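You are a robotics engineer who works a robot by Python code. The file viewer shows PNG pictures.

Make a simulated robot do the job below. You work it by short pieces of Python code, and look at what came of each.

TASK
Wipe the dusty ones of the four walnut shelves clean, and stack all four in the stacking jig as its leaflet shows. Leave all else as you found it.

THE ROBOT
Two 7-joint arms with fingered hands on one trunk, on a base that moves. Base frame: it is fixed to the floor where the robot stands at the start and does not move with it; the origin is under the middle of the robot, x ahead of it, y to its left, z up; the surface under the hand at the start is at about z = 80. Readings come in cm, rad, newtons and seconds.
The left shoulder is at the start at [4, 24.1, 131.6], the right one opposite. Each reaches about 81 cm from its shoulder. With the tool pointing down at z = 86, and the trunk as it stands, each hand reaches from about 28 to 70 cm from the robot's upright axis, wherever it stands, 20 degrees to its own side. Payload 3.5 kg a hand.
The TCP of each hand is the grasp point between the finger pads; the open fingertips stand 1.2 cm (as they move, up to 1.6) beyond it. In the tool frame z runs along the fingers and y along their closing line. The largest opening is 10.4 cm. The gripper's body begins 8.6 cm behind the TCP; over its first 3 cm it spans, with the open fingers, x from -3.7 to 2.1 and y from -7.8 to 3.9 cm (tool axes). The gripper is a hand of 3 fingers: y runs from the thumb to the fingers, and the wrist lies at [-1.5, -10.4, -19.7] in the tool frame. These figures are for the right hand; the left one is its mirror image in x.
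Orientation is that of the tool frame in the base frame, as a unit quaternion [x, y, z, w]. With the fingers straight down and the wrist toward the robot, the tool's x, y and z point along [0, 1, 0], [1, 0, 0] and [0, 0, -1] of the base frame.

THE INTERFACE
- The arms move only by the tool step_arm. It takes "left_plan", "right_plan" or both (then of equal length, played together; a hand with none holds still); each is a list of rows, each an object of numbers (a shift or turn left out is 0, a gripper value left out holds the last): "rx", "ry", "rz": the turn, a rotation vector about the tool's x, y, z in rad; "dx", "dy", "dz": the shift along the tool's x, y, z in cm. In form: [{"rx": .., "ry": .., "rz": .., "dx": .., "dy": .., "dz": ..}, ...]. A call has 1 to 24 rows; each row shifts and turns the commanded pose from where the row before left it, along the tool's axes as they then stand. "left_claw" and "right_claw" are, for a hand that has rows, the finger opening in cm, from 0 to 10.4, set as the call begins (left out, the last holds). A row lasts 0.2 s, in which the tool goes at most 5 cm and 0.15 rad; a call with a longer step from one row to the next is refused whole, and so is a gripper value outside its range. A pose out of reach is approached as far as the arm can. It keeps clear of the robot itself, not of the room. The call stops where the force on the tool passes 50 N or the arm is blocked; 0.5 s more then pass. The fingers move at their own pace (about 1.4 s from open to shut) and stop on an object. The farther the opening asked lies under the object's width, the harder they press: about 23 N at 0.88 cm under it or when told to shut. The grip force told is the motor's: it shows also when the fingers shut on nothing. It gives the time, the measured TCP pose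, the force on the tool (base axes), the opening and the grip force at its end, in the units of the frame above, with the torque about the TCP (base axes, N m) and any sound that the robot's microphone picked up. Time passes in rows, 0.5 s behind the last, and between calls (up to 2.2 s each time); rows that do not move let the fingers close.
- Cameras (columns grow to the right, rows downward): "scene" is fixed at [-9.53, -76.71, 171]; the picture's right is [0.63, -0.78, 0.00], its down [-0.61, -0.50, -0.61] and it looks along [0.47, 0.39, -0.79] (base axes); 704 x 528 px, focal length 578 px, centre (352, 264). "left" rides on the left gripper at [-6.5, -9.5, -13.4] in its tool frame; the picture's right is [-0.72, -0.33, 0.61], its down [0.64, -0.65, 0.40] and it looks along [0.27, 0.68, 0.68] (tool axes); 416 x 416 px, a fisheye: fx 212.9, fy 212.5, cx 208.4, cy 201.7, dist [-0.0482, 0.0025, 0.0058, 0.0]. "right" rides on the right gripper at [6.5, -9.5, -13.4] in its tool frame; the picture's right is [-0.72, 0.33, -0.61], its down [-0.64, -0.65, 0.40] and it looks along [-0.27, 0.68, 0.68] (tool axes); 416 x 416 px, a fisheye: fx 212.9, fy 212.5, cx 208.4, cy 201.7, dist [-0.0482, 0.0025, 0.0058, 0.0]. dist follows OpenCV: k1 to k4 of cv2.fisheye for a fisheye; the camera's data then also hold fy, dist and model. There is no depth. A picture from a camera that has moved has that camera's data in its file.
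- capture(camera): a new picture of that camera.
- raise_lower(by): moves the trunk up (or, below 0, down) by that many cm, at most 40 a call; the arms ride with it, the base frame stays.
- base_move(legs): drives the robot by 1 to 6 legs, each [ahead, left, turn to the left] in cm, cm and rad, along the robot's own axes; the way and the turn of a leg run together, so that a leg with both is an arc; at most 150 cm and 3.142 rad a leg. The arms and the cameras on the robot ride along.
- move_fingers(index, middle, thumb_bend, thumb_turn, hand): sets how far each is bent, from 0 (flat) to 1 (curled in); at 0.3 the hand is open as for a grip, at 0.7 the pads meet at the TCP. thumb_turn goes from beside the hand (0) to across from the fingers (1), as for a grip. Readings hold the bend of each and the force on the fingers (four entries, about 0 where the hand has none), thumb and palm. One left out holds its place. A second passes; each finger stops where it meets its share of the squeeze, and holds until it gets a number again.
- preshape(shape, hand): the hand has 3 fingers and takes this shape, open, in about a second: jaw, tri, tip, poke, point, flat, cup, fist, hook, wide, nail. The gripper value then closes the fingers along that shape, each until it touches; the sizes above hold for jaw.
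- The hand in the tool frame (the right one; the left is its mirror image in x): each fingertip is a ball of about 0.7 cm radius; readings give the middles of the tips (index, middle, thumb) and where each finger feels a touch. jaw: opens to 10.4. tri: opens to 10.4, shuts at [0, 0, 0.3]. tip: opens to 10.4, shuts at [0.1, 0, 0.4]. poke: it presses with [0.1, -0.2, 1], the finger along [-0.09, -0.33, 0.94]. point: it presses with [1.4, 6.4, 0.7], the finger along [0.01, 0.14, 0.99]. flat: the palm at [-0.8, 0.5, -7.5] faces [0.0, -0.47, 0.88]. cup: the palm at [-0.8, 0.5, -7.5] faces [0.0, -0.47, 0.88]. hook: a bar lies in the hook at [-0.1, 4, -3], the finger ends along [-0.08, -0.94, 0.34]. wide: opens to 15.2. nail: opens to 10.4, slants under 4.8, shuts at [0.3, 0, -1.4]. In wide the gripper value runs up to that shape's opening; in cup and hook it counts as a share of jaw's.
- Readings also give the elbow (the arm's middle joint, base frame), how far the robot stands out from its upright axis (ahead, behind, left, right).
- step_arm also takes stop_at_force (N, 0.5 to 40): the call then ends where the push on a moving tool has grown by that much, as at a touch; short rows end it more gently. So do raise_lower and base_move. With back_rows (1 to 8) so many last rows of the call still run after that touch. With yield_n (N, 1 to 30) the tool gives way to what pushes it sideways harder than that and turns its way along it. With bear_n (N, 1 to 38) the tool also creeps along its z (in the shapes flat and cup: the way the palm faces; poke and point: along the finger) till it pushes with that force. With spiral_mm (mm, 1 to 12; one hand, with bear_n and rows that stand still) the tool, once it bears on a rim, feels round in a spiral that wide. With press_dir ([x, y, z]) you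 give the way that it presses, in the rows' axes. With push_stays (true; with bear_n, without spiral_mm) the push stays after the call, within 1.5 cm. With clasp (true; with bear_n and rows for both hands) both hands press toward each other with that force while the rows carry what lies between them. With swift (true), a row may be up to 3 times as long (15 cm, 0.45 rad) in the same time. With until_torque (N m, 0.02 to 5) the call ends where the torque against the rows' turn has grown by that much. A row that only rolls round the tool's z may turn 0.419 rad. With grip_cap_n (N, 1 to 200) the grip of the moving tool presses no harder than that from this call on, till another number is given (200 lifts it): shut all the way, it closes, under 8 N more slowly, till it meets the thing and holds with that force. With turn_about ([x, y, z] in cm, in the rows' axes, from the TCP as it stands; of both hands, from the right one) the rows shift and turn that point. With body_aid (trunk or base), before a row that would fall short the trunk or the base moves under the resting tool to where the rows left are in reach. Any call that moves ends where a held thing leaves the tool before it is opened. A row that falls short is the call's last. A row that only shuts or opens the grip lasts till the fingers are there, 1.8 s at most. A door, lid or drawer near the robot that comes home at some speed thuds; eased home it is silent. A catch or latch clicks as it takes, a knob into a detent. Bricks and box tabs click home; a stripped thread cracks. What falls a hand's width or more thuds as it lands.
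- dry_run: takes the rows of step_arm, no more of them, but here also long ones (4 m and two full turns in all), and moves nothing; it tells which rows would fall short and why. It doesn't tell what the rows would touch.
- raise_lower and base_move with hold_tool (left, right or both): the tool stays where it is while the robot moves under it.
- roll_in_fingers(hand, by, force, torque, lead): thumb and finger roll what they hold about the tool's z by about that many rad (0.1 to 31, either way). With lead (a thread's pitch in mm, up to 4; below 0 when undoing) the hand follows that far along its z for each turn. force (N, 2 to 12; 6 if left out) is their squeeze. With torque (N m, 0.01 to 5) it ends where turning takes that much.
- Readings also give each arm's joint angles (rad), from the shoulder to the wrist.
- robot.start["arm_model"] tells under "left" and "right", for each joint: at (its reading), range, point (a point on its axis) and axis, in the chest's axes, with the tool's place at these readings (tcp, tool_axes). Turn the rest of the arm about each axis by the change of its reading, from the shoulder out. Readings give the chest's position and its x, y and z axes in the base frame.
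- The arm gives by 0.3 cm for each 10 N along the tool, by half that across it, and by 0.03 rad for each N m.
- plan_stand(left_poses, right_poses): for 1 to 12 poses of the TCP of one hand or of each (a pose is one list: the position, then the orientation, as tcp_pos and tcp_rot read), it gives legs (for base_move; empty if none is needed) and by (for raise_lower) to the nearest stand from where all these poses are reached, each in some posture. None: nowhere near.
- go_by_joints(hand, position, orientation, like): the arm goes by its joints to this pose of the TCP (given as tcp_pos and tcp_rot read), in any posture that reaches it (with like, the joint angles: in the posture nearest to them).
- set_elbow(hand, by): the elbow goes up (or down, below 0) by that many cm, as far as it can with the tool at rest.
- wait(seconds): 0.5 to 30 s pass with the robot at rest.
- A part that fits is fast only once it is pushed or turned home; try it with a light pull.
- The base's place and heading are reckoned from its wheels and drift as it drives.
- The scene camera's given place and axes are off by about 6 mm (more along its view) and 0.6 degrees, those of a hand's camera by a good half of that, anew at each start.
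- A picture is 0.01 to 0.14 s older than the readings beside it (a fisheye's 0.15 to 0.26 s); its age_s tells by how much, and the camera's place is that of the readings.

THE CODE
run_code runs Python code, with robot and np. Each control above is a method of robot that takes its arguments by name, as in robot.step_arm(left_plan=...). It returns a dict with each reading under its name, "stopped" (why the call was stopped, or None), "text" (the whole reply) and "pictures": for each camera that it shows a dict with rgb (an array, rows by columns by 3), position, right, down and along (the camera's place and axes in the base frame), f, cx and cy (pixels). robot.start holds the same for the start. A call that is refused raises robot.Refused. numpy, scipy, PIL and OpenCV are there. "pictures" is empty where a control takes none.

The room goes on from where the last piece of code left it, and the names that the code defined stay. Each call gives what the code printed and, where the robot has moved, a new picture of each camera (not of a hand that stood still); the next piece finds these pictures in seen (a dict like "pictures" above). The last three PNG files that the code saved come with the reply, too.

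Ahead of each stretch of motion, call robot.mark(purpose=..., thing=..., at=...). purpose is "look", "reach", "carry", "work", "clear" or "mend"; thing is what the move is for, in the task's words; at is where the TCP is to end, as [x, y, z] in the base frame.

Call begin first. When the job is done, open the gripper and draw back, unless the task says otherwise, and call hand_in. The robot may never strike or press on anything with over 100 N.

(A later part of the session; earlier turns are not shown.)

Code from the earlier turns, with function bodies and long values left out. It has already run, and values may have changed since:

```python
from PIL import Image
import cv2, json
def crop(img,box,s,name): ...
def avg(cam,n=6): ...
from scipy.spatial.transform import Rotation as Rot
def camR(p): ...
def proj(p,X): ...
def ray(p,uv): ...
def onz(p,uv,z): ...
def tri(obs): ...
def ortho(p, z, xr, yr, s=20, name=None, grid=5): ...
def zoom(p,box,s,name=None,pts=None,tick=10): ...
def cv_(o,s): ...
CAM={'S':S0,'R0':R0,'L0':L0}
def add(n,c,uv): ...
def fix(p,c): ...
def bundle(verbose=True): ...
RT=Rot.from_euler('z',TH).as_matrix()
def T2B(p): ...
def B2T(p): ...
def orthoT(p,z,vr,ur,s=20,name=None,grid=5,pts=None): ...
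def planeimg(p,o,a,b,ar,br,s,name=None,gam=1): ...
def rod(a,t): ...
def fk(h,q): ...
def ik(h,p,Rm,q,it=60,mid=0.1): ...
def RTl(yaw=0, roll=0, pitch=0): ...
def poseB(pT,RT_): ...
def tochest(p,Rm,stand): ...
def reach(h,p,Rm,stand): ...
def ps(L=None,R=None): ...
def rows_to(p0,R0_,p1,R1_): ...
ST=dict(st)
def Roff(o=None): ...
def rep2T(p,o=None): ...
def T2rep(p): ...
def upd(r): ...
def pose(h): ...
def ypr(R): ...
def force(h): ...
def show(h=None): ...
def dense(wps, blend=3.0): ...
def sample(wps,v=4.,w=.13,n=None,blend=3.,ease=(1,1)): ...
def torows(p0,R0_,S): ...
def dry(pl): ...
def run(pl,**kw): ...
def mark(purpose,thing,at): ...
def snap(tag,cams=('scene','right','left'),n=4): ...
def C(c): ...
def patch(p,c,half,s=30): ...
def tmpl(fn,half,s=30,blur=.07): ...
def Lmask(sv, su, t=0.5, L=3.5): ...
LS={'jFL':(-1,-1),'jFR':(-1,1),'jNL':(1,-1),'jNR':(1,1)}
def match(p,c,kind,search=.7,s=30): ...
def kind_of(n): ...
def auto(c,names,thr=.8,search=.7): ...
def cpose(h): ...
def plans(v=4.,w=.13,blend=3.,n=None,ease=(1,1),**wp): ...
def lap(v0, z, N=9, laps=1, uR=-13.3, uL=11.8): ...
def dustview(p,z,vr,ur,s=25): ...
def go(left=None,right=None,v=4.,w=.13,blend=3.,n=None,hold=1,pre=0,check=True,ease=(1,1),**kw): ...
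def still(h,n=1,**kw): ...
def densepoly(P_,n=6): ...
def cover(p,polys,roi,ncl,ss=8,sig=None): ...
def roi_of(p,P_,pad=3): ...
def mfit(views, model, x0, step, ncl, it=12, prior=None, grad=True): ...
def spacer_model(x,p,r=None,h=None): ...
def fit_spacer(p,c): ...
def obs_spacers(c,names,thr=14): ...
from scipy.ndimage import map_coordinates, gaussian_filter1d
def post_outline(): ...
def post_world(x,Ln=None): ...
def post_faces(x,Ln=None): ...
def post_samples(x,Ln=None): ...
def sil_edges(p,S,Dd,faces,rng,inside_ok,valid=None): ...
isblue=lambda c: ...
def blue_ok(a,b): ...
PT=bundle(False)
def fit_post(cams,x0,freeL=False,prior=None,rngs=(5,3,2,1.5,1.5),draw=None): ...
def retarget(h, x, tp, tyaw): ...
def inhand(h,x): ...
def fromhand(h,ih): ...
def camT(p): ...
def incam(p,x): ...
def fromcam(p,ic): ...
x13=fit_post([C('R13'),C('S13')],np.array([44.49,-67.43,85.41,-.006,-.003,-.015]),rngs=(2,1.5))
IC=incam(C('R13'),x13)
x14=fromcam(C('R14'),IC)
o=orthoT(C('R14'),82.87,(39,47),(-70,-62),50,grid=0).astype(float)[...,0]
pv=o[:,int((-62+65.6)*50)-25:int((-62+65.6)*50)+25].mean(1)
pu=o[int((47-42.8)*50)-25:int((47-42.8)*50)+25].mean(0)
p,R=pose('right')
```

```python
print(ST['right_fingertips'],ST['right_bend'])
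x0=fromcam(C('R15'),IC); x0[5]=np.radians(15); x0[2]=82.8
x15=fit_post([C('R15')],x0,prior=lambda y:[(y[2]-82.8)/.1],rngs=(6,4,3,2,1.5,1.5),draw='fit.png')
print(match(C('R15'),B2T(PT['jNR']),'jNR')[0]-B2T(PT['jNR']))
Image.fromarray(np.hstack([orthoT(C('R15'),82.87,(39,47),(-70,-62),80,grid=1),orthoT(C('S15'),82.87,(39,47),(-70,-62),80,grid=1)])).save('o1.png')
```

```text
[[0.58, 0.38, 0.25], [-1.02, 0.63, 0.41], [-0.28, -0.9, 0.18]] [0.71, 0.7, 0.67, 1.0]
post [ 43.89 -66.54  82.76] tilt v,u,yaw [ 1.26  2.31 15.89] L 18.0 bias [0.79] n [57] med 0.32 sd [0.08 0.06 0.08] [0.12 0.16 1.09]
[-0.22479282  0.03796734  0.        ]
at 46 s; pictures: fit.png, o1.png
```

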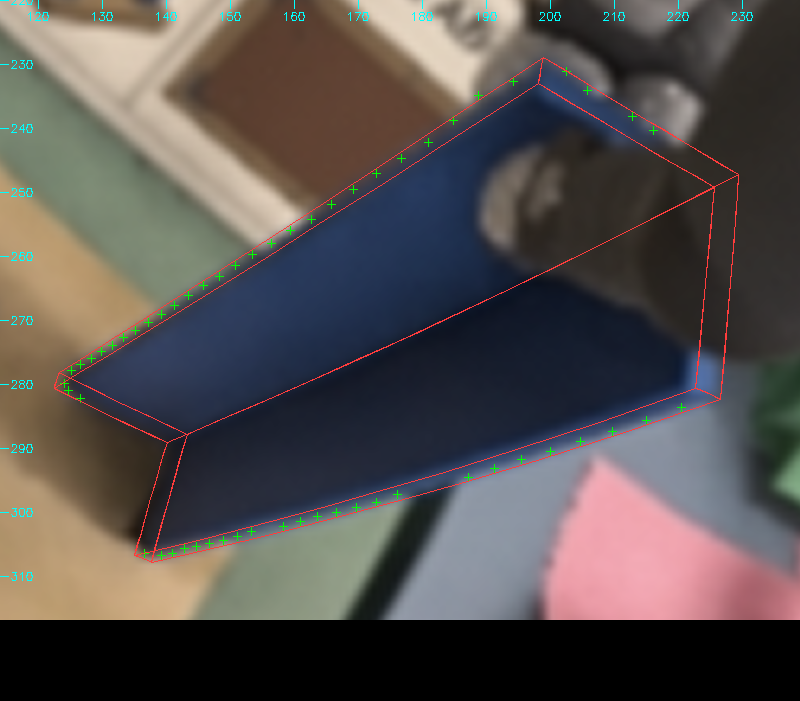

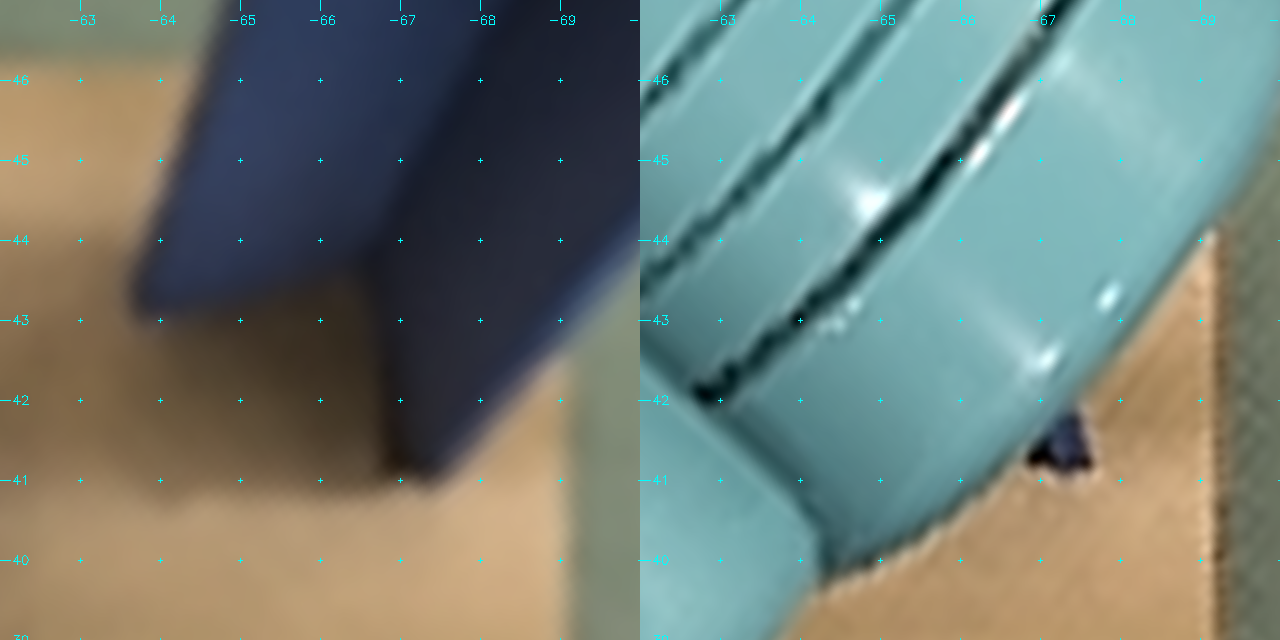

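```python
def profile(p,c,d,along,z,half=1.,wid=.7):
    k=np.arange(-half,half,.02); a=np.linspace(-wid,wid,15)
    X=np.r_[c,z]+k[:,None,None]*np.r_[d,0]+a[None,:,None]*np.r_[along,0]; uv=proj(p,T2B(X))
    return k,np.stack([map_coordinates(p['rgb'][...,ch].astype(float),[uv[...,1],uv[...,0]],order=3).mean(1) for ch in range(3)],1)
import matplotlib; matplotlib.use('Agg'); import matplotlib.pyplot as plt
fig,ax=plt.subplots(3,3,figsize=(15,11)); ax=ax.ravel()
for i,(c,cen,d,al,z,ch) in enumerate([('R13',(27.5,-65.6),(1,0),(0,1),82.87,0),('R13',(29.1,-67.2),(0,1),(1,0),82.87,0),('R0',(27.55,-37.9),(1,0),(0,1),82.87,0),('R0',(29.1,-36.36),(0,1),(1,0),82.87,0),('S',(42.8,-67.1),(0,1),(1,0),82.87,0),('R9',(58.4,-13),(1,0),(0,1),98.5,2),('R9',(56.6,-14.7),(0,1),(1,0),98.5,2),('R9',(58.4,-20.5),(1,0),(0,1),98.5,2),('R10',(58.4,-13),(1,0),(0,1),98.5,2)]):
    k,pr=profile(C(c),cen,d,al,z); y=pr[:,ch]; ax[i].plot(k,pr); ax[i].set_title(c+str(cen)); ax[i].grid()
    bg=np.linspace(y[:10].mean(),y[-10:].mean(),len(y))
    if ch==0: print(c,'min',y.min().round(),'w gamma',((bg-y)/(bg-18)).sum()*.02,'w lin',((bg**2.2-y**2.2)/(bg**2.2-18**2.2)).sum()*.02)
plt.tight_layout(); plt.savefig('pl.png',dpi=80)
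```

```text
Traceback (most recent call last):
  File "code43", line 6, in <module>
    import matplotlib; matplotlib.use('Agg'); import matplotlib.pyplot as plt
    ^^^^^^^^^^^^^^^^^
ModuleNotFoundError: No module named 'matplotlib'
at 46 s; pictures: none, as the robot has not moved
```

```python
for i,(c,cen,d,al,z,ch) in enumerate([('R13',(27.5,-65.6),(1,0),(0,1),82.87,0),('R13',(29.1,-67.2),(0,1),(1,0),82.87,0),('R0',(27.55,-37.9),(1,0),(0,1),82.87,0),('R0',(29.1,-36.36),(0,1),(1,0),82.87,0),('S',(42.8,-67.1),(0,1),(1,0),82.87,0),('R9',(58.4,-13),(1,0),(0,1),98.5,2),('R9',(56.6,-14.7),(0,1),(1,0),98.5,2),('R9',(58.4,-20.5),(1,0),(0,1),98.5,2),('R10',(58.4,-13),(1,0),(0,1),98.5,2)]):
    k,pr=profile(C(c),cen,d,al,z); y=pr[:,ch]
    print(c,cen,y[20:80:2].round().astype(int).tolist())
    bg=np.linspace(y[:10].mean(),y[-10:].mean(),len(y))
    if ch==0: print('   w gamma',(((bg-y)/(bg-18)).sum()*.02).round(2),'w lin',(((bg**2.2-y**2.2)/(bg**2.2-18**2.2)).sum()*.02).round(2))
```

```text
R13 (27.5, -65.6) [187, 186, 184, 181, 174, 165, 152, 137, 119, 101, 85, 70, 59, 51, 49, 51, 58, 68, 82, 97, 114, 131, 146, 158, 167, 173, 177, 179, 180, 180]
   w gamma 0.41 w lin 0.56
R13 (29.1, -67.2) [185, 185, 185, 183, 180, 173, 162, 146, 127, 106, 85, 66, 51, 41, 35, 35, 39, 47, 59, 76, 95, 115, 135, 153, 167, 176, 181, 183, 184, 184]
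   w gamma 0.43 w lin 0.55
R0 (27.55, -37.9) [202, 203, 204, 204, 203, 199, 191, 179, 162, 142, 119, 95, 74, 56, 44, 36, 35, 40, 51, 67, 87, 109, 133, 154, 172, 186, 195, 201, 203, 204]
   w gamma 0.4 w lin 0.52
R0 (29.1, -36.36) [197, 197, 197, 195, 192, 185, 174, 158, 139, 117, 94, 72, 51, 34, 22, 17, 20, 30, 47, 67, 89, 111, 133, 152, 168, 179, 187, 191, 192, 192]
   w gamma 0.45 w lin 0.56
S (42.8, -67.1) [215, 214, 215, 222, 234, 242, 231, 191, 130, 72, 37, 30, 38, 48, 54, 53, 47, 36, 27, 33, 67, 125, 186, 228, 242, 234, 222, 214, 213, 214]
   w gamma 0.43 w lin 0.48
R9 (58.4, -13) [55, 56, 58, 60, 62, 65, 71, 82, 99, 120, 139, 152, 160, 163, 164, 163, 161, 157, 148, 134, 115, 96, 79, 65, 55, 50, 46, 44, 43, 42]
R9 (56.6, -14.7) [50, 50, 51, 51, 51, 54, 62, 77, 97, 122, 145, 163, 175, 181, 183, 183, 181, 176, 166, 150, 129, 106, 85, 69, 61, 58, 57, 57, 57, 56]
R9 (58.4, -20.5) [45, 48, 52, 57, 64, 74, 89, 109, 132, 153, 170, 182, 188, 191, 190, 188, 183, 174, 159, 139, 117, 95, 76, 62, 53, 48, 45, 43, 42, 41]
R10 (58.4, -13) [50, 52, 53, 55, 57, 59, 62, 67, 78, 95, 114, 129, 137, 139, 139, 139, 139, 138, 135, 125, 108, 85, 62, 43, 32, 26, 24, 22, 22, 22]
at 46 s; pictures: none, as the robot has not moved
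```

```python
def lin(p):
    if '_lin' not in p: p['_lin']=((p['rgb']/255.)**2.2).astype(np.float32)
    return p['_lin']
def edge_at(p,uv,n_,rng,ok=None,tang=True):
    k=np.arange(-rng-3,rng+3.01,.25); t_=np.array([-n_[1],n_[0]]); q=uv+k[:,None,None]*n_+np.array([-.7,0,.7])[None,:,None]*t_
    L_=lin(p); pr=np.stack([map_coordinates(L_[...,c],[q[...,1],q[...,0]],order=1).mean(1) for c in range(3)],1); pg=255*np.maximum(pr,0)**(1/2.2)
    G=np.linalg.norm(gaussian_filter1d(pr,2.5,axis=0,order=1),axis=1); Gg=np.linalg.norm(gaussian_filter1d(pg,2.5,axis=0,order=1),axis=1)*4; best=None
    for j in range(12,len(k)-12):
        if G[j]>=G[j-1] and G[j]>G[j+1] and Gg[j]>8 and (ok is None or ok(pg[j-9],pg[j+7])) and (best is None or G[j]>G[best]): best=j
    if best is None: return None
    j=best; dj=.5*(G[j-1]-G[j+1])/(G[j-1]-2*G[j]+G[j+1]); return uv+(k[j]+dj*.25)*n_
def sil_edges(p,S,Dd,faces,rng,inside_ok,valid=None):
    ss=4; H_,W_=p['rgb'].shape[:2]; m=np.zeros((H_*ss,W_*ss),np.uint8)
    for F in faces: cv2.fillPoly(m,[np.round(((proj(p,T2B(F))+.5)*ss-.5)*16).astype(np.int32)],1,cv2.LINE_8,4)
    uv=proj(p,T2B(S)); d=proj(p,T2B(S+.05*Dd))-uv; d/=np.linalg.norm(d,axis=1)[:,None]+1e-12; nrm=np.stack([d[:,1],-d[:,0]],1)
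    g=lambda q:map_coordinates(m,((q+.5)*ss-.5)[:,::-1].T,order=0)
    a,b=g(uv+.5*nrm),g(uv-.5*nrm); out=[]
    for i in np.where(a!=b)[0]:
        n_=nrm[i] if a[i]==0 else -nrm[i]
        if not(3<uv[i,0]<W_-3 and 3<uv[i,1]<H_-3): continue
        q=edge_at(p,uv[i],n_,rng,inside_ok)
        if q is not None: out.append((i,q,n_))
    return out
PLEN=18.
for PTK,PLG in [(.4,3.4),(.4,3.3)]:
    print(PTK,PLG)
    fit_post([C('R12'),C('S12')],np.array([43.52,-67.67,85.3,-.03,.045,-.1]),True,rngs=(2,1.5,1.5))
    fit_post([C('R13')],x13,True,rngs=(2,1.5,1.5))
    fit_post([C('R15')],x15,True,prior=lambda y:[(post_world(y)[0][:,2].min()-82.85)/.03],rngs=(2,1.5,1.5))
    sv=PLEN; PLEN=15.85
    fit_post([C('S12'),C('R8'),C('L7'),C('R0')],np.array([58.35,-14.7,82.65,0,0,0]),True,rngs=(2,1.5,1.5)); 
    fit_post([C('R9'),C('S9')],np.array([58.35,-14.7,82.65,0,0,0]),True,rngs=(2,1.5,1.5),draw='fit.png'); PLEN=sv
```

```text
0.4 3.4
post [ 43.54 -67.69  84.94] tilt v,u,yaw [-1.95  2.27 -6.15] L 18.48 bias [0.41 0.25] n [62, 39] med 0.45 sd [0.02 0.01 0.07] [0.1  0.14 0.3 ]
post [ 44.4  -67.37  85.49] tilt v,u,yaw [-0.47 -0.25 -0.24] L 18.13 bias [0.46] n [66] med 0.23 sd [0.19 0.09 0.35] [0.18 0.29 0.98]
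post [ 43.66 -66.51  82.86] tilt v,u,yaw [ 1.4   2.62 13.27] L 18.06 bias [0.78] n [56] med 0.31 sd [0.12 0.04 0.03] [0.13 0.2  1.69]
post [ 58.35 -14.75  82.64] tilt v,u,yaw [-0.11  0.1   0.52] L 15.9 bias [ 0.04  0.44 -0.37  0.16] n [77, 36, 11, 44] med 0.38 sd [0.02 0.01 0.04] [0.1  0.12 0.27]
post [ 58.47 -14.63  82.52] tilt v,u,yaw [ 0.06 -0.29  0.58] L 16.11 bias [0.11 0.07] n [73, 71] med 0.31 sd [0.01 0.03 0.05] [0.12 0.06 0.34]
0.4 3.3
post [ 43.59 -67.64  85.37] tilt v,u,yaw [-2.14  1.93 -5.35] L 18.11 bias [-0.1  -0.09] n [61, 37] med 0.33 sd [0.02 0.01 0.06] [0.08 0.12 0.27]
post [ 44.08 -67.17  86.36] tilt v,u,yaw [-0.49 -0.28 -0.04] L 17.6 bias [0.46] n [66] med 0.24 sd [0.18 0.09 0.34] [0.18 0.29 0.98]
post [ 43.73 -66.58  82.86] tilt v,u,yaw [ 0.98  1.84 12.06] L 18.13 bias [0.09] n [56] med 0.3 sd [0.1  0.04 0.03] [0.11 0.18 1.54]
post [ 58.34 -14.71  82.65] tilt v,u,yaw [-0.06  0.04  0.43] L 15.89 bias [-0.15 -0.09 -0.56 -0.08] n [75, 35, 12, 45] med 0.37 sd [0.02 0.01 0.04] [0.1  0.12 0.28]
post [ 58.43 -14.61  82.54] tilt v,u,yaw [ 0.04 -0.28  0.38] L 16.04 bias [-0.43 -0.12] n [72, 72] med 0.31 sd [0.01 0.03 0.05] [0.12 0.06 0.36]
at 46 s; pictures: fit.png
```

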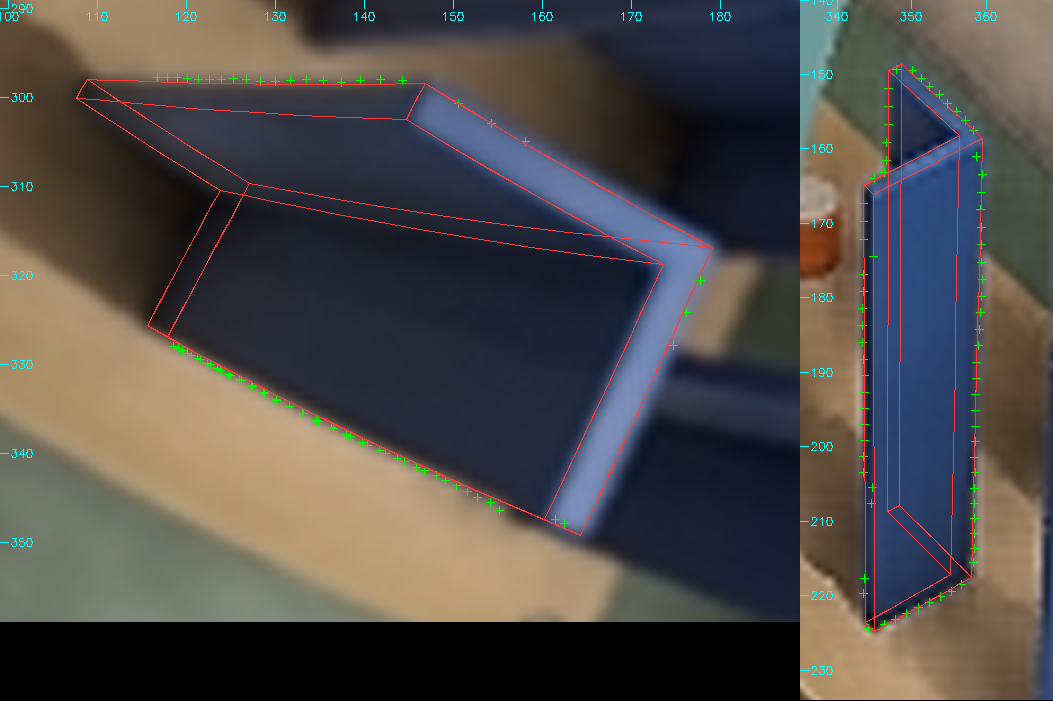

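```python
PTK,PLG,PLEN=.4,3.36,18.1
mark('mend','corner post',(44.3,-65,101.5))
p,R=pose('right')
go(right=[(p+[0,0,2.4],Rot.from_euler('z',-7,degrees=True).as_matrix()@R)],v=1,hold=3,grip_cap_n=10,right_claw=0); show('right'); print(ST['right_fingertips'],ST['right_bend'])
snap(16,('right','scene'),8)
x0=fromcam(C('R16'),incam(C('R15'),x15))
x=fit_post([C('R16'),C('S16')],x0,rngs=(7,5,3,2,1.5,1.5),draw='fit.png')
```

```text
right [ 44.1  -65.15 102.03] ypr [-0.   2.2  5.4] F [ 0.8 -0.3 -0.9] Tq [0.0, -0.03, -0.02] open 0.09 grip 10.2 ff [5.4, 3.1, 0.0, 0.0, 8.6, 0.1]
    q [-0.494, 0.984, 1.031, 1.187, 1.431, -1.127, -0.668] elbow [ 10.4 -49.5 118. ]
    stopped: None t 47.8 ['right_touch: [[0.58, 0.13, 0.48], [-0.96, -0.14, 0.35], [-0.16, -0.43, 0.32]]']
[[0.6, 0.53, 0.42], [-1.04, 0.42, 0.4], [0.01, -1.0, 0.27]] [0.7, 0.7, 0.67, 1.0]
post [ 43.74 -66.97  85.95] tilt v,u,yaw [ 0.35  0.09 -4.31] L 18.1 bias [ 0.47 -0.09] n [56, 21] med 0.63 sd [0.02 0.03 0.06] [0.1  0.12 0.69]
at 48 s; pictures: scene, right, fit.png
```

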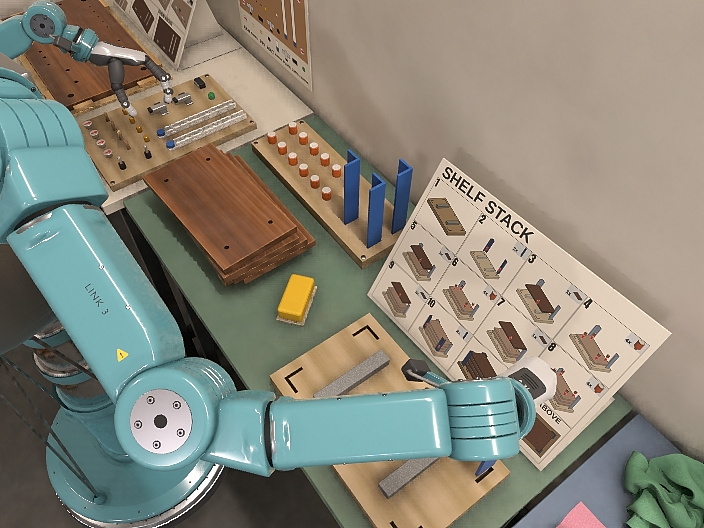

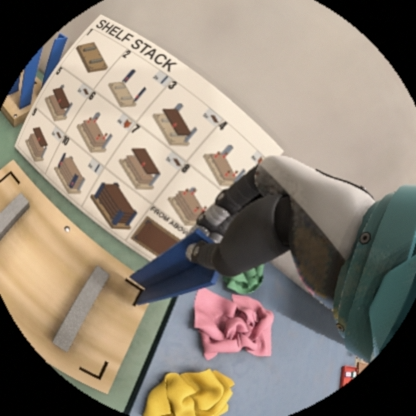

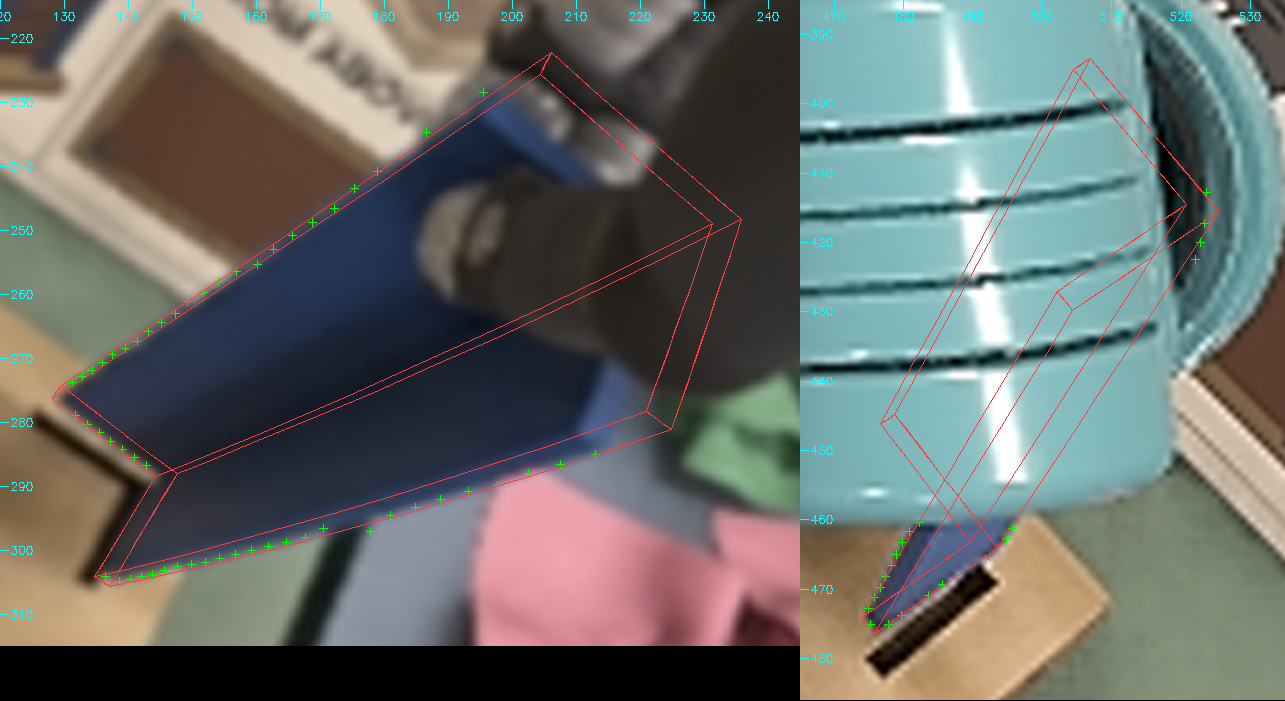

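```python
x0=fromcam(C('R16'),IC); x0[:3]-=[0,0,.1]; print(x0[:3].round(2),np.degrees(x0[3:]).round(2))
x=fit_post([C('R16')],x0,rngs=(3,2,1.5,1.5),draw='fit.png')
xx=fit_post([C('R16'),C('S16')],x,rngs=(1.5,1.5))
def slot_edges(p,c,name,z=82.87):
    # inner edges of an L slot, measured in this picture: returns the corner's centre and the yaw
    sv,su=LS[name]; P_=[]
    for t in np.arange(.8,2.9,.15):
        for X,d in (((c[0]+sv*.26,c[1]+su*t,z),(sv,0,0)),((c[0]+sv*t,c[1]+su*.26,z),(0,su,0))):
            X=np.array(X); uv=proj(p,T2B(X)); tg_=proj(p,T2B(X+.05*np.array([d[1],d[0],0])))-uv; n_=np.array([tg_[1],-tg_[0]]); n_/=np.linalg.norm(n_)
            if n_@(proj(p,T2B(X+.05*np.array(d)))-uv)<0: n_=-n_
            q=edge_at(p,uv,n_,1.5,lambda a,b:b[0]>a[0]+10)
            if q is not None: P_.append((abs(d[0]),t,B2T(onz(p,q,z))))
    vv=[q[0] for k,t,q in P_ if k]; uu=[q[1] for k,t,q in P_ if not k]
    return np.array([np.median(vv)-sv*.26,np.median(uu)-su*.26,z]),np.std(vv).round(3),np.std(uu).round(3)
for c in ('R13','R14','R16'):
    print(c,slot_edges(C(c),B2T(PT['jFR']),'jFR'),match(C(c),B2T(PT['jFR']),'jFR'),'NR',slot_edges(C(c),B2T(PT['jNR']),'jNR')[0]-match(C(c),B2T(PT['jNR']),'jNR')[0],(match(C(c),B2T(PT['jNR']),'jNR')[0]-B2T(PT['jNR'])).round(2))
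```

```text
[ 43.83 -67.19  84.79] [-0.17 -0.08 -6.94]
post [ 44.23 -67.3   84.8 ] tilt v,u,yaw [-0.69 -1.21 -3.57] L 18.1 bias [-0.06] n [65] med 0.31 sd [0.08 0.06 0.13] [0.1  0.09 0.59]
post [ 44.31 -67.34  84.68] tilt v,u,yaw [-0.63 -1.16 -3.5 ] L 18.1 bias [-0.23  0.43] n [66, 3] med 0.31 sd [0.03 0.03 0.04] [0.09 0.09 0.64]
R13 (array([ 44.28545938, -67.17393382,  82.87      ]), np.float64(0.004), np.float64(0.007)) (array([ 44.30887555, -67.16945247,  82.87138742]), 0.8407137989997864) NR [ 0.03023115  0.03563231 -0.00224493] [-0.07 -0.13  0.  ]
R14 (array([ 44.28812786, -67.22615772,  82.87      ]), np.float64(0.01), np.float64(0.003)) (array([ 44.42318553, -67.29622702,  82.87138742]), 0.550880491733551) NR [ 0.0295489   0.03899184 -0.00224493] [-0.07 -0.2   0.  ]
R16 (array([ 44.15514456, -67.17661314,  82.87      ]), np.float64(0.008), np.float64(0.009)) (array([ 44.14690878, -67.25295216,  82.87138742]), 0.6875392198562622) NR [ 0.0243323   0.03619361 -0.00224493] [-0.18 -0.13  0.  ]
at 48 s; pictures: fit.png
```

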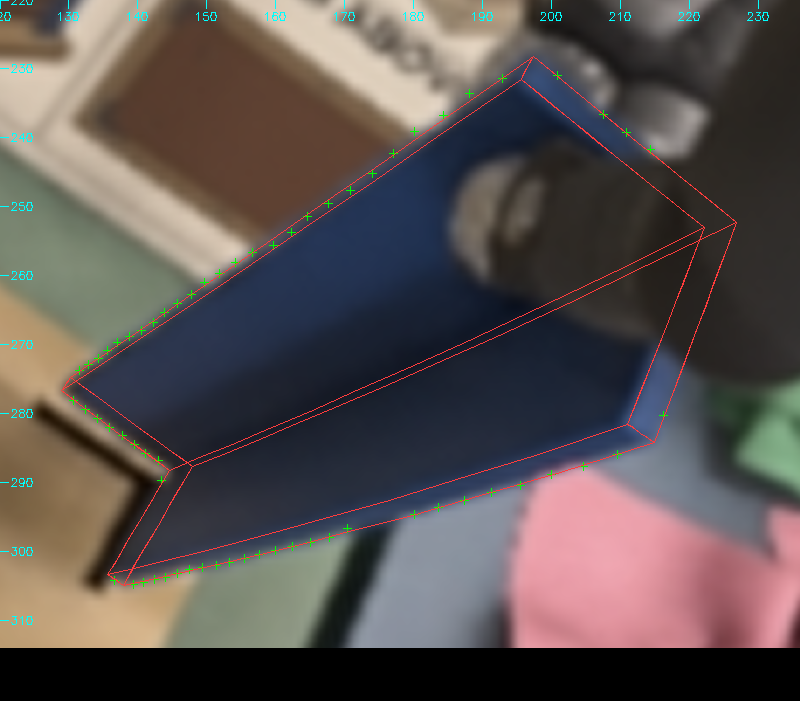

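```python
SL=slot_edges(C('R16'),B2T(PT['jFR']),'jFR')[0]
tg=retarget('right',x,(SL[0],SL[1],x[2]+.2),0); print(tg[0],ypr(tg[1]))
IC=incam(C('R16'),x)
go(right=[tg],v=1,w=.04,hold=3); show('right'); print(ST['right_fingertips'])
snap(17,('right','scene'),8)
x=fit_post([C('R17')],fromcam(C('R17'),IC),rngs=(2,1.5,1.5),draw='fit.png')
xx=fit_post([C('R17'),C('S17')],x,rngs=(2,1.5,1.5))
print(slot_edges(C('R17'),B2T(PT['jFR']),'jFR'))
```

```text
[ 44.2584013  -65.22554918 102.25360974] [3.49430274 2.92657377 4.14245675]
right [ 44.42 -65.13 102.26] ypr [3.2 3.3 4. ] F [-0.8 -0.4  0.1] Tq [-0.01, -0.01, 0.01] open 0.06 grip 9.6 ff [5.6, 2.9, 0.0, 0.0, 8.4, 0.1]
    q [-0.461, 1.035, 1.002, 1.1, 1.482, -1.178, -0.747] elbow [ 11.8 -49.7 119.3]
    stopped: None t 49.3 ['right_touch: [[0.65, 0.17, 0.41], [-0.97, -0.06, 0.44], [0.0, -0.42, 0.3]]']
[[0.58, 0.59, 0.46], [-0.99, 0.41, 0.45], [-0.03, -1.0, 0.36]]
post [ 44.26 -67.    85.06] tilt v,u,yaw [ 0.48 -0.17 -3.63] L 18.1 bias [-0.28] n [61] med 0.38 sd [0.09 0.05 0.15] [0.1  0.11 0.93]
post [ 44.21 -67.    85.12] tilt v,u,yaw [ 0.5  -0.15 -4.58] L 18.1 bias [-0.33  0.3 ] n [60, 2] med 0.38 sd [0.05 0.04 0.09] [0.09 0.12 0.8 ]
(array([ 44.33644189, -67.24391232,  82.87      ]), np.float64(0.008), np.float64(0.017))
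at 49 s; pictures: scene, right, fit.png
```

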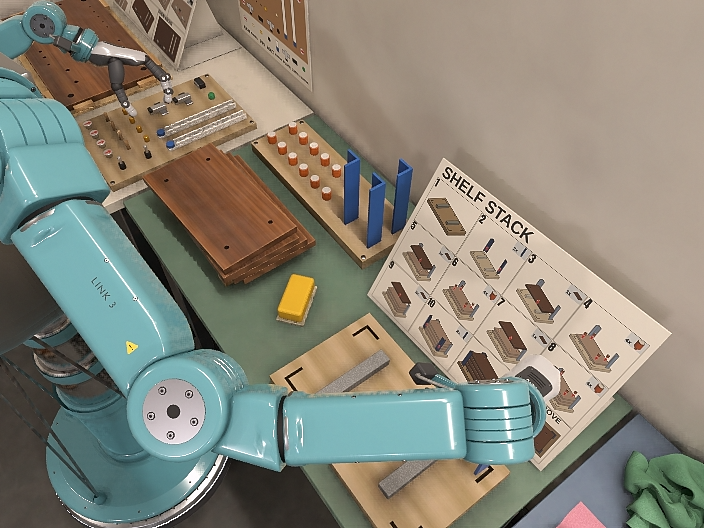

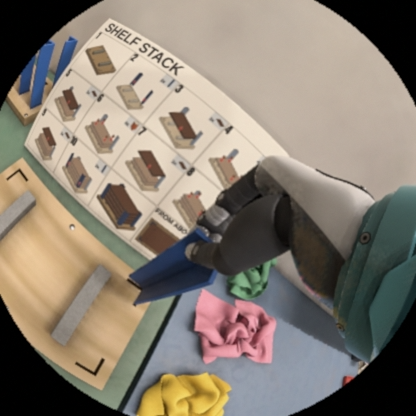

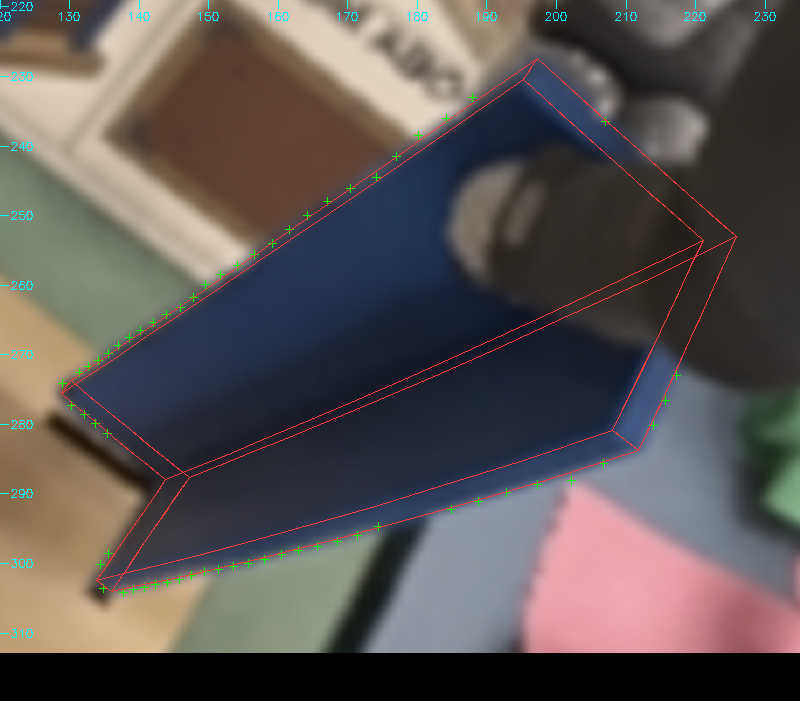

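```python
def lfit(p,roi,model,x0,step,ncl,mask=None,it=14,sig=.95,quad=(0,),prior=None,draw=None):
    x=np.array(x0,float); step=np.array(step,float); im=lin(p)[roi[1]:roi[3],roi[0]:roi[2]]; h_,w_=im.shape[:2]
    gx,gy=np.meshgrid(np.linspace(-1,1,w_),np.linspace(-1,1,h_)); W0=1/(cv2.GaussianBlur(im.mean(2),(0,0),1)**.55+.03)**2
    if mask is not None: W0=W0*mask
    Wt=W0.copy()
    def res(x,keep=False):
        A=cover(p,model(x),roi,ncl,sig=sig); Q=A[...,list(quad)]
        A=np.concatenate([A,A*gx[...,None],A*gy[...,None]]+[Q*(gx**i*gy**j)[...,None] for i,j in ((2,0),(1,1),(0,2),(3,0),(2,1),(1,2),(0,3))],-1).reshape(h_*w_,-1)
        b=im.reshape(-1,3); ww=Wt.reshape(-1,1); lam=np.r_[np.full(ncl,1e-3),np.full(A.shape[1]-ncl,3.)]
        co=np.linalg.solve((A*ww).T@A+np.diag(lam),(A*ww).T@b); e=b-A@co
        if keep: return e.reshape(h_,w_,3)
        r=(e*np.sqrt(ww)).ravel()*30
        return r if prior is None else np.r_[r,prior(x)]
    for k in range(it):
        r0=res(x); J=np.stack([(res(x+np.eye(len(x))[i]*step[i])-res(x-np.eye(len(x))[i]*step[i]))/2 for i in range(len(x))],1)
        d=np.clip(-np.linalg.solve(J.T@J+1e-3*np.eye(len(x)),J.T@r0),-4,4); x=x+d*step
        if k>=2: Wt=W0/(1+(np.linalg.norm(res(x,True),axis=-1)*np.sqrt(W0)/.12)**2)
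        if k>3 and np.abs(d).max()<.06: break
    e=res(x,True); rms=float(np.sqrt((e**2*W0[...,None])[W0>0].mean()))
    if draw is not None:
        g=lambda a:cv2.resize((255*np.clip(a,0,1)**(1/2.2)).astype(np.uint8),None,fx=9,fy=9,interpolation=cv2.INTER_CUBIC); mk=(W0>0)[...,None]
        draw.append(np.hstack([g(im),g((im-e)*mk),g(np.clip(.22+e*np.sqrt(W0)[...,None]*.8,0,1))]))
    return x,rms
def stack(ims,name):
    w=max(i.shape[1] for i in ims); Image.fromarray(np.vstack([np.pad(i,((0,0),(0,w-i.shape[1]),(0,0))) for i in ims])).save(name)
SLW,SLL=.52,3.5
def slot_poly(c,name,z=82.87):
    sv,su=LS[name]; t=SLW/2; L=SLL-t
    return densepoly([(c[0]+a*sv,c[1]+b*su,z) for a,b in ((-t,-t),(-t,L),(t,L),(t,t),(L,t),(L,-t))],3)
def visible_faces(p,x):
    o=B2T(p['position']); b,t,Rm=post_world(x); F=[]
    for i in range(6):
        j=(i+1)%6; n_=np.cross(b[j]-b[i],t[i]-b[i]); cen=(b[i]+b[j])/2
        if n_@(o-cen)>0: F.append((np.linalg.norm(cen-o),densepoly([b[i],b[j],t[j],t[i]],12),2+i))
    return [(f,k) for d,f,k in sorted(F,key=lambda a:-a[0])]
def foot_fit(p,xp,sl,name,draw=None,z=82.87,extra=None):
    b=post_world(xp)[0]; sp=slot_poly(sl,name,z); roi=roi_of(p,np.vstack([b,sp]),4)
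    m=np.zeros((roi[3]-roi[1],roi[2]-roi[0]),np.uint8); uv=proj(p,T2B(np.vstack([b,sp])))-roi[:2]
    for P_ in (b,sp): cv2.fillPoly(m,[np.round(proj(p,T2B(P_))-roi[:2]).astype(np.int32)],1)
    m=cv2.dilate(m,cv2.getStructuringElement(cv2.MORPH_ELLIPSE,(9,9)))
    def model(y):
        xx=np.array(xp[:6]); xx[:2]=y[:2]; xx[5]=y[2]
        return [(slot_poly(y[3:5],name,z),1)]+visible_faces(p,xx)
    y,rms=lfit(p,roi,model,np.r_[xp[:2],xp[5],sl[:2]],[.03,.03,.015,.03,.03],8,m,draw=draw)
    print('foot',y[:2].round(3),'z',round(xp[2],2),'yaw',np.degrees(y[2]).round(2),'slot',y[3:].round(3),'foot-slot',(y[:2]-y[3:]).round(3),'rms',round(rms,3))
    xx=np.array(xp); xx[:2]=y[:2]; xx[5]=y[2]; return xx,np.r_[y[3:],z]
x17=x.copy(); dr=[]
foot_fit(C('R13'),x13,(44.29,-67.17),'jFR',dr); foot_fit(C('R14'),x14,(44.29,-67.23),'jFR',dr); xf,SL=foot_fit(C('R17'),x17,(44.34,-67.24),'jFR',dr); stack(dr,'fit.png')
```

```text
foot [ 44.5   -67.387] z 85.41 yaw -0.02 slot [ 44.303 -67.196] foot-slot [ 0.197 -0.191] rms 0.067
foot [ 44.47  -67.374] z 83.56 yaw -0.71 slot [ 44.262 -67.208] foot-slot [ 0.208 -0.166] rms 0.06
foot [ 44.044 -66.878] z 85.06 yaw -4.5 slot [ 44.354 -67.266] foot-slot [-0.31   0.389] rms 0.057
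at 49 s; pictures: fit.png
```

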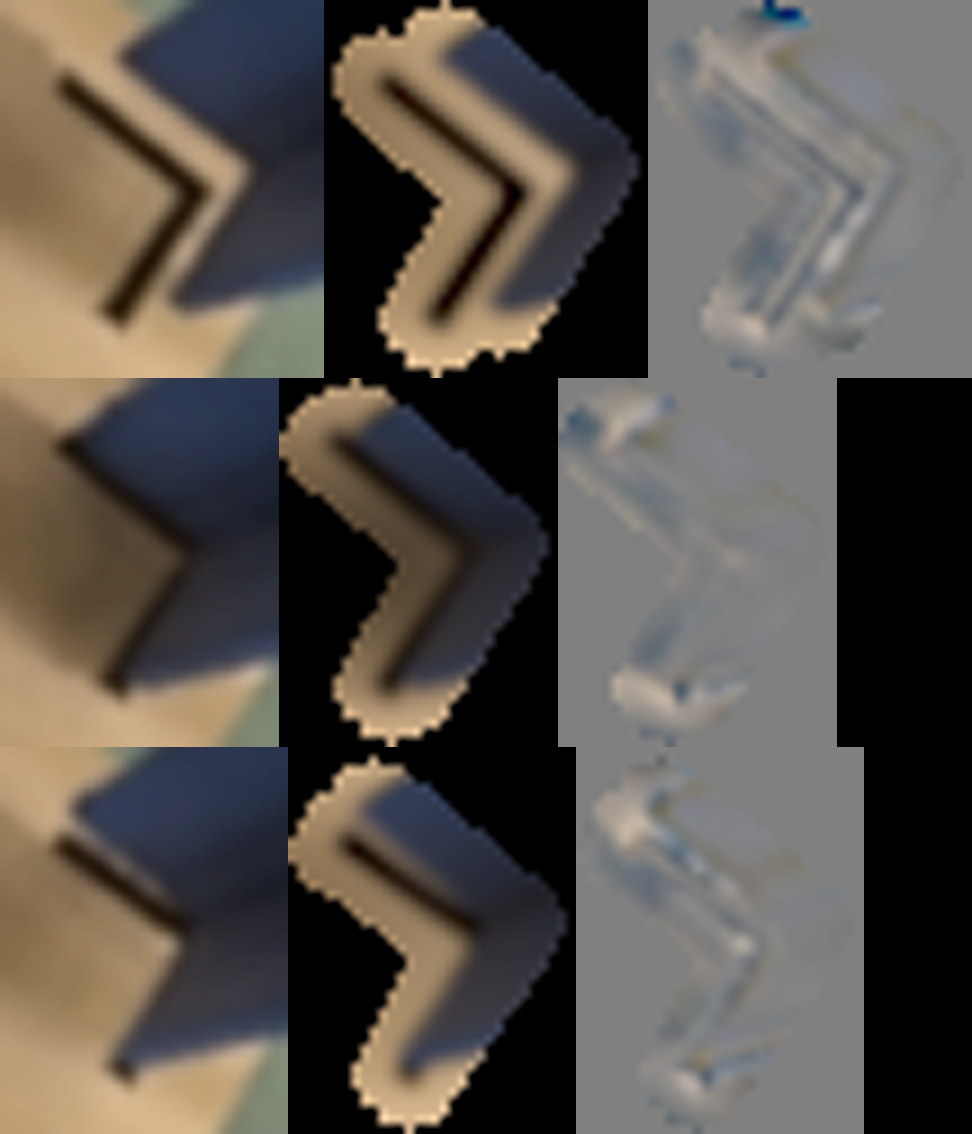

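```python
def lfit(p,roi,model,x0,step,ncl,mask=None,it=14,sig=.9,quad=(0,),prior=None,draw=None,gam=1.):
    x=np.array(x0,float); step=np.array(step,float); im=((p['rgb'][roi[1]:roi[3],roi[0]:roi[2]]/255.)**gam).astype(np.float32); h_,w_=im.shape[:2]
    gx,gy=np.meshgrid(np.linspace(-1,1,w_),np.linspace(-1,1,h_)); W0=1/(gam*(cv2.GaussianBlur(im.mean(2),(0,0),1)+.01)**((gam-1)/gam))**2
    if mask is not None: W0=W0*mask
    Wt=W0.copy()
    def res(x,keep=False):
        A=cover(p,model(x),roi,ncl,sig=sig); Q=A[...,list(quad)]
        A=np.concatenate([A,A*gx[...,None],A*gy[...,None]]+[Q*(gx**i*gy**j)[...,None] for i,j in ((2,0),(1,1),(0,2),(3,0),(2,1),(1,2),(0,3))],-1).reshape(h_*w_,-1)
        b=im.reshape(-1,3); ww=Wt.reshape(-1,1); lam=np.r_[np.full(ncl,1e-4),np.full(2*ncl,.5),np.full(A.shape[1]-3*ncl,.03)]; lam[[ncl+q for q in quad]+[2*ncl+q for q in quad]]=.01
        co=np.linalg.solve((A*ww).T@A+np.diag(lam),(A*ww).T@b); e=b-A@co
        if keep: lfit.col=255*np.sign(co[:ncl])*np.abs(co[:ncl])**(1/gam); return e.reshape(h_,w_,3)
        r=(e*np.sqrt(ww)).ravel()*40
        return r if prior is None else np.r_[r,prior(x)]
    for k in range(it):
        r0=res(x); J=np.stack([(res(x+np.eye(len(x))[i]*step[i])-res(x-np.eye(len(x))[i]*step[i]))/2 for i in range(len(x))],1)
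        d=np.clip(-np.linalg.solve(J.T@J+1e-3*np.eye(len(x)),J.T@r0),-3,3); x=x+d*step
        if k>=2: Wt=W0/(1+(np.linalg.norm(res(x,True),axis=-1)*np.sqrt(W0)/.1)**2)
        if k>3 and np.abs(d).max()<.06: break
    e=res(x,True); rms=255*float(np.sqrt((e**2*W0[...,None])[W0>0].mean()))
    if draw is not None:
        g=lambda a:cv2.resize((255*np.clip(a,0,1)**(1/gam)).astype(np.uint8),None,fx=9,fy=9,interpolation=cv2.INTER_CUBIC); mk=(W0>0)[...,None]
        draw.append(np.hstack([g(im),g((im-e)*mk),g(np.clip(.5+e*np.sqrt(W0)[...,None]*4,0,1)**gam)]))
    return x,rms
for c,nm in (('R13','jNR'),('R0','jNL')):
  p=C(c); c0=match(p,B2T(PT[nm]),nm)[0]; roi=roi_of(p,slot_poly(c0,nm),4)
  m=np.zeros((roi[3]-roi[1],roi[2]-roi[0]),np.uint8); cv2.fillPoly(m,[np.round(proj(p,T2B(slot_poly(c0,nm)))-roi[:2]).astype(np.int32)],1); m=cv2.dilate(m,np.ones((7,7),np.uint8))
  for gam in (1,1.5,2.2):
    for sig in (.55,.7,.85,1.):
        def model(y):
            global SLW,SLL
            SLW,SLL=y[2],y[3]; return [(slot_poly(y[:2],nm),1)]
        y,rms=lfit(p,roi,model,np.r_[c0[:2],.5,3.5],[.03,.03,.03,.04],2,m,sig=sig,gam=gam); print(c,gam,sig,y.round(3),round(rms,2),lfit.col[1].round())
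SLW,SLL=.52,3.5
```

```text
R13 1 0.55 [ 27.464 -67.208   0.459   3.367] 4.48 [44. 29. 12.]
R13 1 0.7 [ 27.463 -67.207   0.432   3.359] 4.15 [33. 19.  4.]
R13 1 0.85 [ 27.464 -67.208   0.389   3.338] 4.88 [ 14.   2. -10.]
R13 1 1.0 [ 27.461 -67.21    0.318   3.305] 5.57 [-26. -33. -39.]
R13 1.5 0.55 [ 27.461 -67.209   0.493   3.405] 4.03 [44. 28.  9.]
R13 1.5 0.7 [ 27.463 -67.212   0.492   3.407] 3.89 [34. 18. -7.]
R13 1.5 0.85 [ 27.46  -67.209   0.465   3.391] 4.61 [  3. -18. -25.]
R13 1.5 1.0 [ 27.458 -67.212   0.424   3.383] 5.75 [-45. -47. -44.]
R13 2.2 0.55 [ 27.466 -67.21    0.55    3.45 ] 3.34 [ 45.  27. -11.]
R13 2.2 0.7 [ 27.462 -67.21    0.549   3.461] 3.73 [ 24. -20. -26.]
R13 2.2 0.85 [ 27.46  -67.212   0.548   3.466] 4.89 [-38. -41. -37.]
R13 2.2 1.0 [ 27.459 -67.211   0.524   3.455] 5.79 [-67. -62. -50.]
R0 1 0.55 [ 27.572 -36.357   0.456   3.347] 4.96 [34. 22.  9.]
R0 1 0.7 [ 27.57  -36.354   0.437   3.339] 3.44 [22. 12.  0.]
R0 1 0.85 [ 27.576 -36.355   0.406   3.319] 3.8 [  5.  -4. -12.]
R0 1 1.0 [ 27.572 -36.353   0.361   3.302] 4.6 [-25. -31. -35.]
R0 1.5 0.55 [ 27.576 -36.358   0.503   3.395] 4.01 [36. 23.  9.]
R0 1.5 0.7 [ 27.573 -36.354   0.491   3.394] 2.96 [ 22.   7. -11.]
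R0 1.5 0.85 [ 27.573 -36.356   0.481   3.382] 3.67 [-15. -23. -25.]
R0 1.5 1.0 [ 27.573 -36.353   0.448   3.37 ] 5.01 [-45. -45. -41.]
R0 2.2 0.55 [ 27.577 -36.355   0.554   3.438] 2.9 [ 35.  20. -12.]
R0 2.2 0.7 [ 27.573 -36.354   0.564   3.447] 2.83 [ -5. -23. -25.]
R0 2.2 0.85 [ 27.571 -36.353   0.563   3.456] 4.17 [-40. -40. -35.]
R0 2.2 1.0 [ 27.572 -36.352   0.548   3.451] 5.37 [-63. -57. -47.]
at 49 s; pictures: none, as the robot has not moved
```

```python
SLW,SLL=.55,3.45; PTK,PLG=.42,3.33
lfit.__defaults__=(None,14,.58,(0,),None,None,2.2)
dr=[]
foot_fit(C('R13'),x13,(44.29,-67.17),'jFR',dr); foot_fit(C('R14'),x14,(44.29,-67.23),'jFR',dr);  foot_fit(C('R16'),fromcam(C('R16'),IC),(44.16,-67.18),'jFR',dr); xf,SL=foot_fit(C('R17'),x17,(44.34,-67.24),'jFR',dr); stack(dr,'fit.png')
```

```text
foot [ 44.566 -67.412] z 85.41 yaw 0.31 slot [ 44.301 -67.194] foot-slot [ 0.265 -0.218] rms 5.822
foot [ 44.521 -67.378] z 83.56 yaw 0.36 slot [ 44.284 -67.237] foot-slot [ 0.237 -0.141] rms 5.637
foot [ 44.232 -67.266] z 84.8 yaw -3.36 slot [ 44.151 -67.196] foot-slot [ 0.08 -0.07] rms 5.697
foot [ 44.05  -66.891] z 85.06 yaw -4.49 slot [ 44.37  -67.281] foot-slot [-0.32  0.39] rms 5.176
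at 49 s; pictures: fit.png
```

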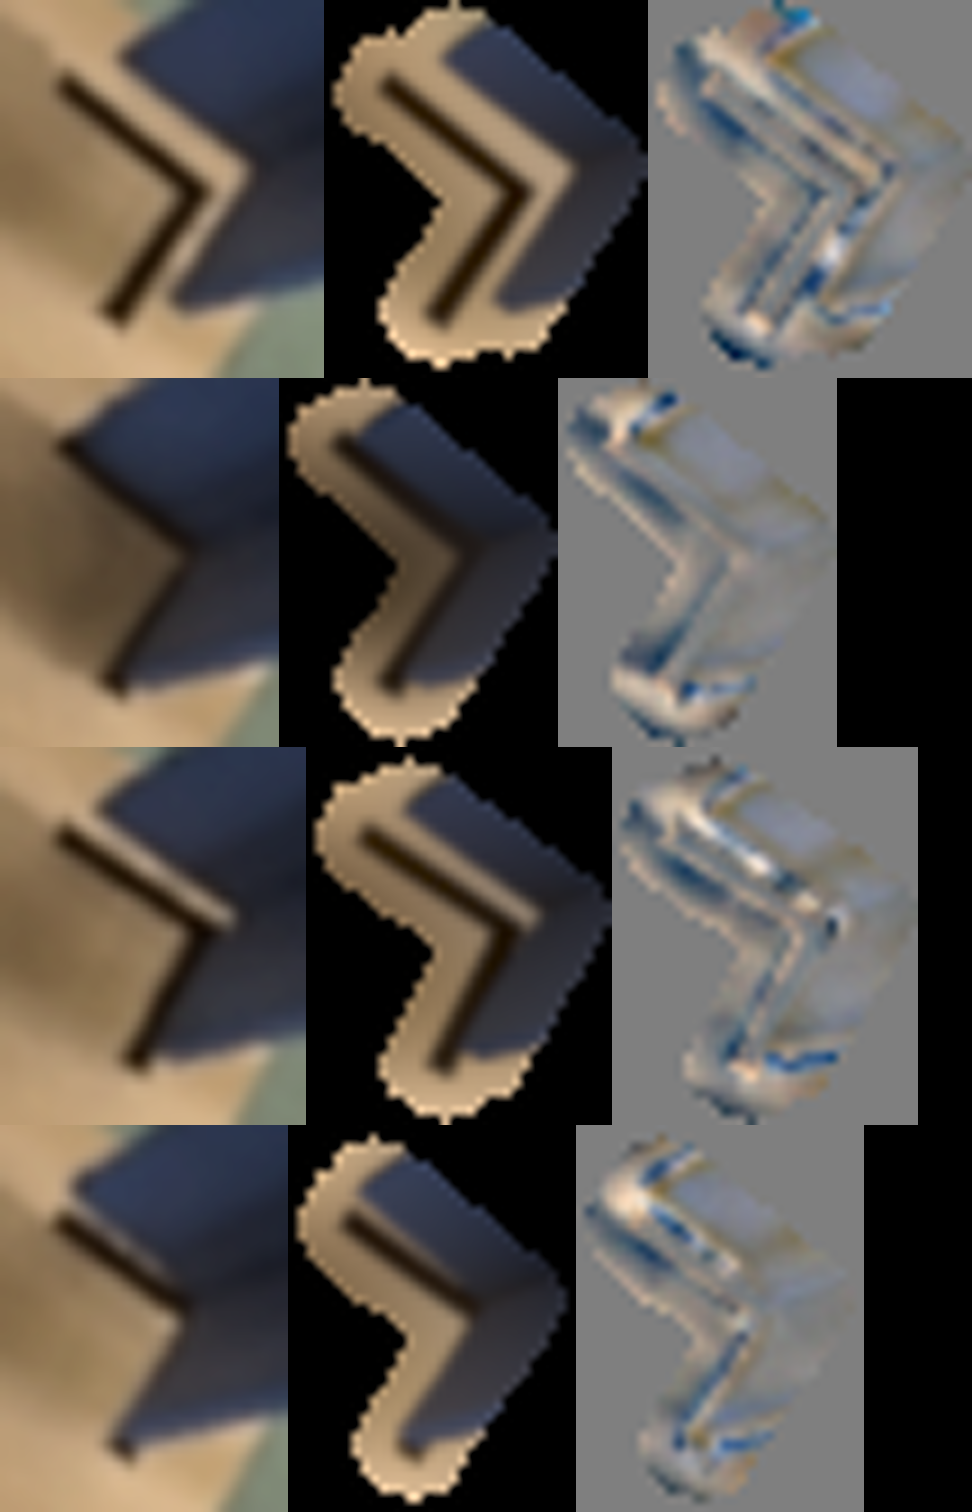

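```python
def line_pos(p,X0,along,nrm,ts,ok=None,rng=2):
    out=[]
    for t in ts:
        X=np.array(X0,float)+t*np.array(along); uv=proj(p,T2B(X)); tg_=proj(p,T2B(X+.05*np.array(along)))-uv; n_=np.array([tg_[1],-tg_[0]]); n_/=np.linalg.norm(n_)
        if n_@(proj(p,T2B(X+.05*np.array(nrm)))-uv)<0: n_=-n_
        q=edge_at(p,uv,n_,rng,ok)
        if q is not None: out.append((B2T(onz(p,q,X[2]))-X)@nrm)
    return (np.median(out),np.std(out),len(out)) if out else (np.nan,0,0)
woodin=lambda a,b:(a[0]-a[1])>(b[0]-b[1])+10
def jig_off_FR(p):
    a=line_pos(p,(46.5,-63,82.87),(0,1,0),(1,0,0),np.arange(0,4,.3),woodin); b=line_pos(p,(40,-69.2,82.87),(-1,0,0),(0,-1,0),np.arange(0,4,.3),woodin)
    return np.array([a[0],-b[0]]),a[1:],b[1:]
for c,s in (('R13',(44.301,-67.194)),('R14',(44.284,-67.237)),('R16',(44.151,-67.196)),('R17',(44.36,-67.27))):
    o=jig_off_FR(C(c)); print(c,o,(np.array(s)-o[0]).round(3))
def retarget(h,x,tp,tyaw,lean=0,vertex=False):
    # lean: degrees toward the outer corner; vertex: tp is the outer bottom vertex
    p,R=pose(h); b,_,Rm=post_world(x); Rz=Rot.from_euler('z',tyaw,degrees=True).as_matrix()
    dR=Rz@Rot.from_rotvec(np.radians(lean)*np.array([1,1,0])/np.sqrt(2)).as_matrix()@Rm.T
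    return np.array(tp)+dR@(p-(b[0] if vertex else x[:3])),dR@R
print(Rot.from_rotvec(np.radians(8)*np.array([1,1,0])/np.sqrt(2)).apply([0,0,1]))
```

```text
R13 (array([-0.13926538, -0.04604651]), (np.float64(0.011336997150459303), 14), (np.float64(0.005718876732995132), 14)) [ 44.44  -67.148]
R14 (array([-0.15176954, -0.12579405]), (np.float64(0.0071933983130881085), 14), (np.float64(0.005314121246955), 14)) [ 44.436 -67.111]
R16 (array([-0.27414229, -0.02348651]), (np.float64(0.012278549263202165), 14), (np.float64(0.007694785619517501), 14)) [ 44.425 -67.173]
R17 (array([-0.06827579, -0.1086866 ]), (np.float64(0.009788493112519728), 14), (np.float64(0.009455081191618997), 14)) [ 44.428 -67.161]
[ 0.09841024 -0.09841024  0.99026807]
at 49 s; pictures: none, as the robot has not moved
```

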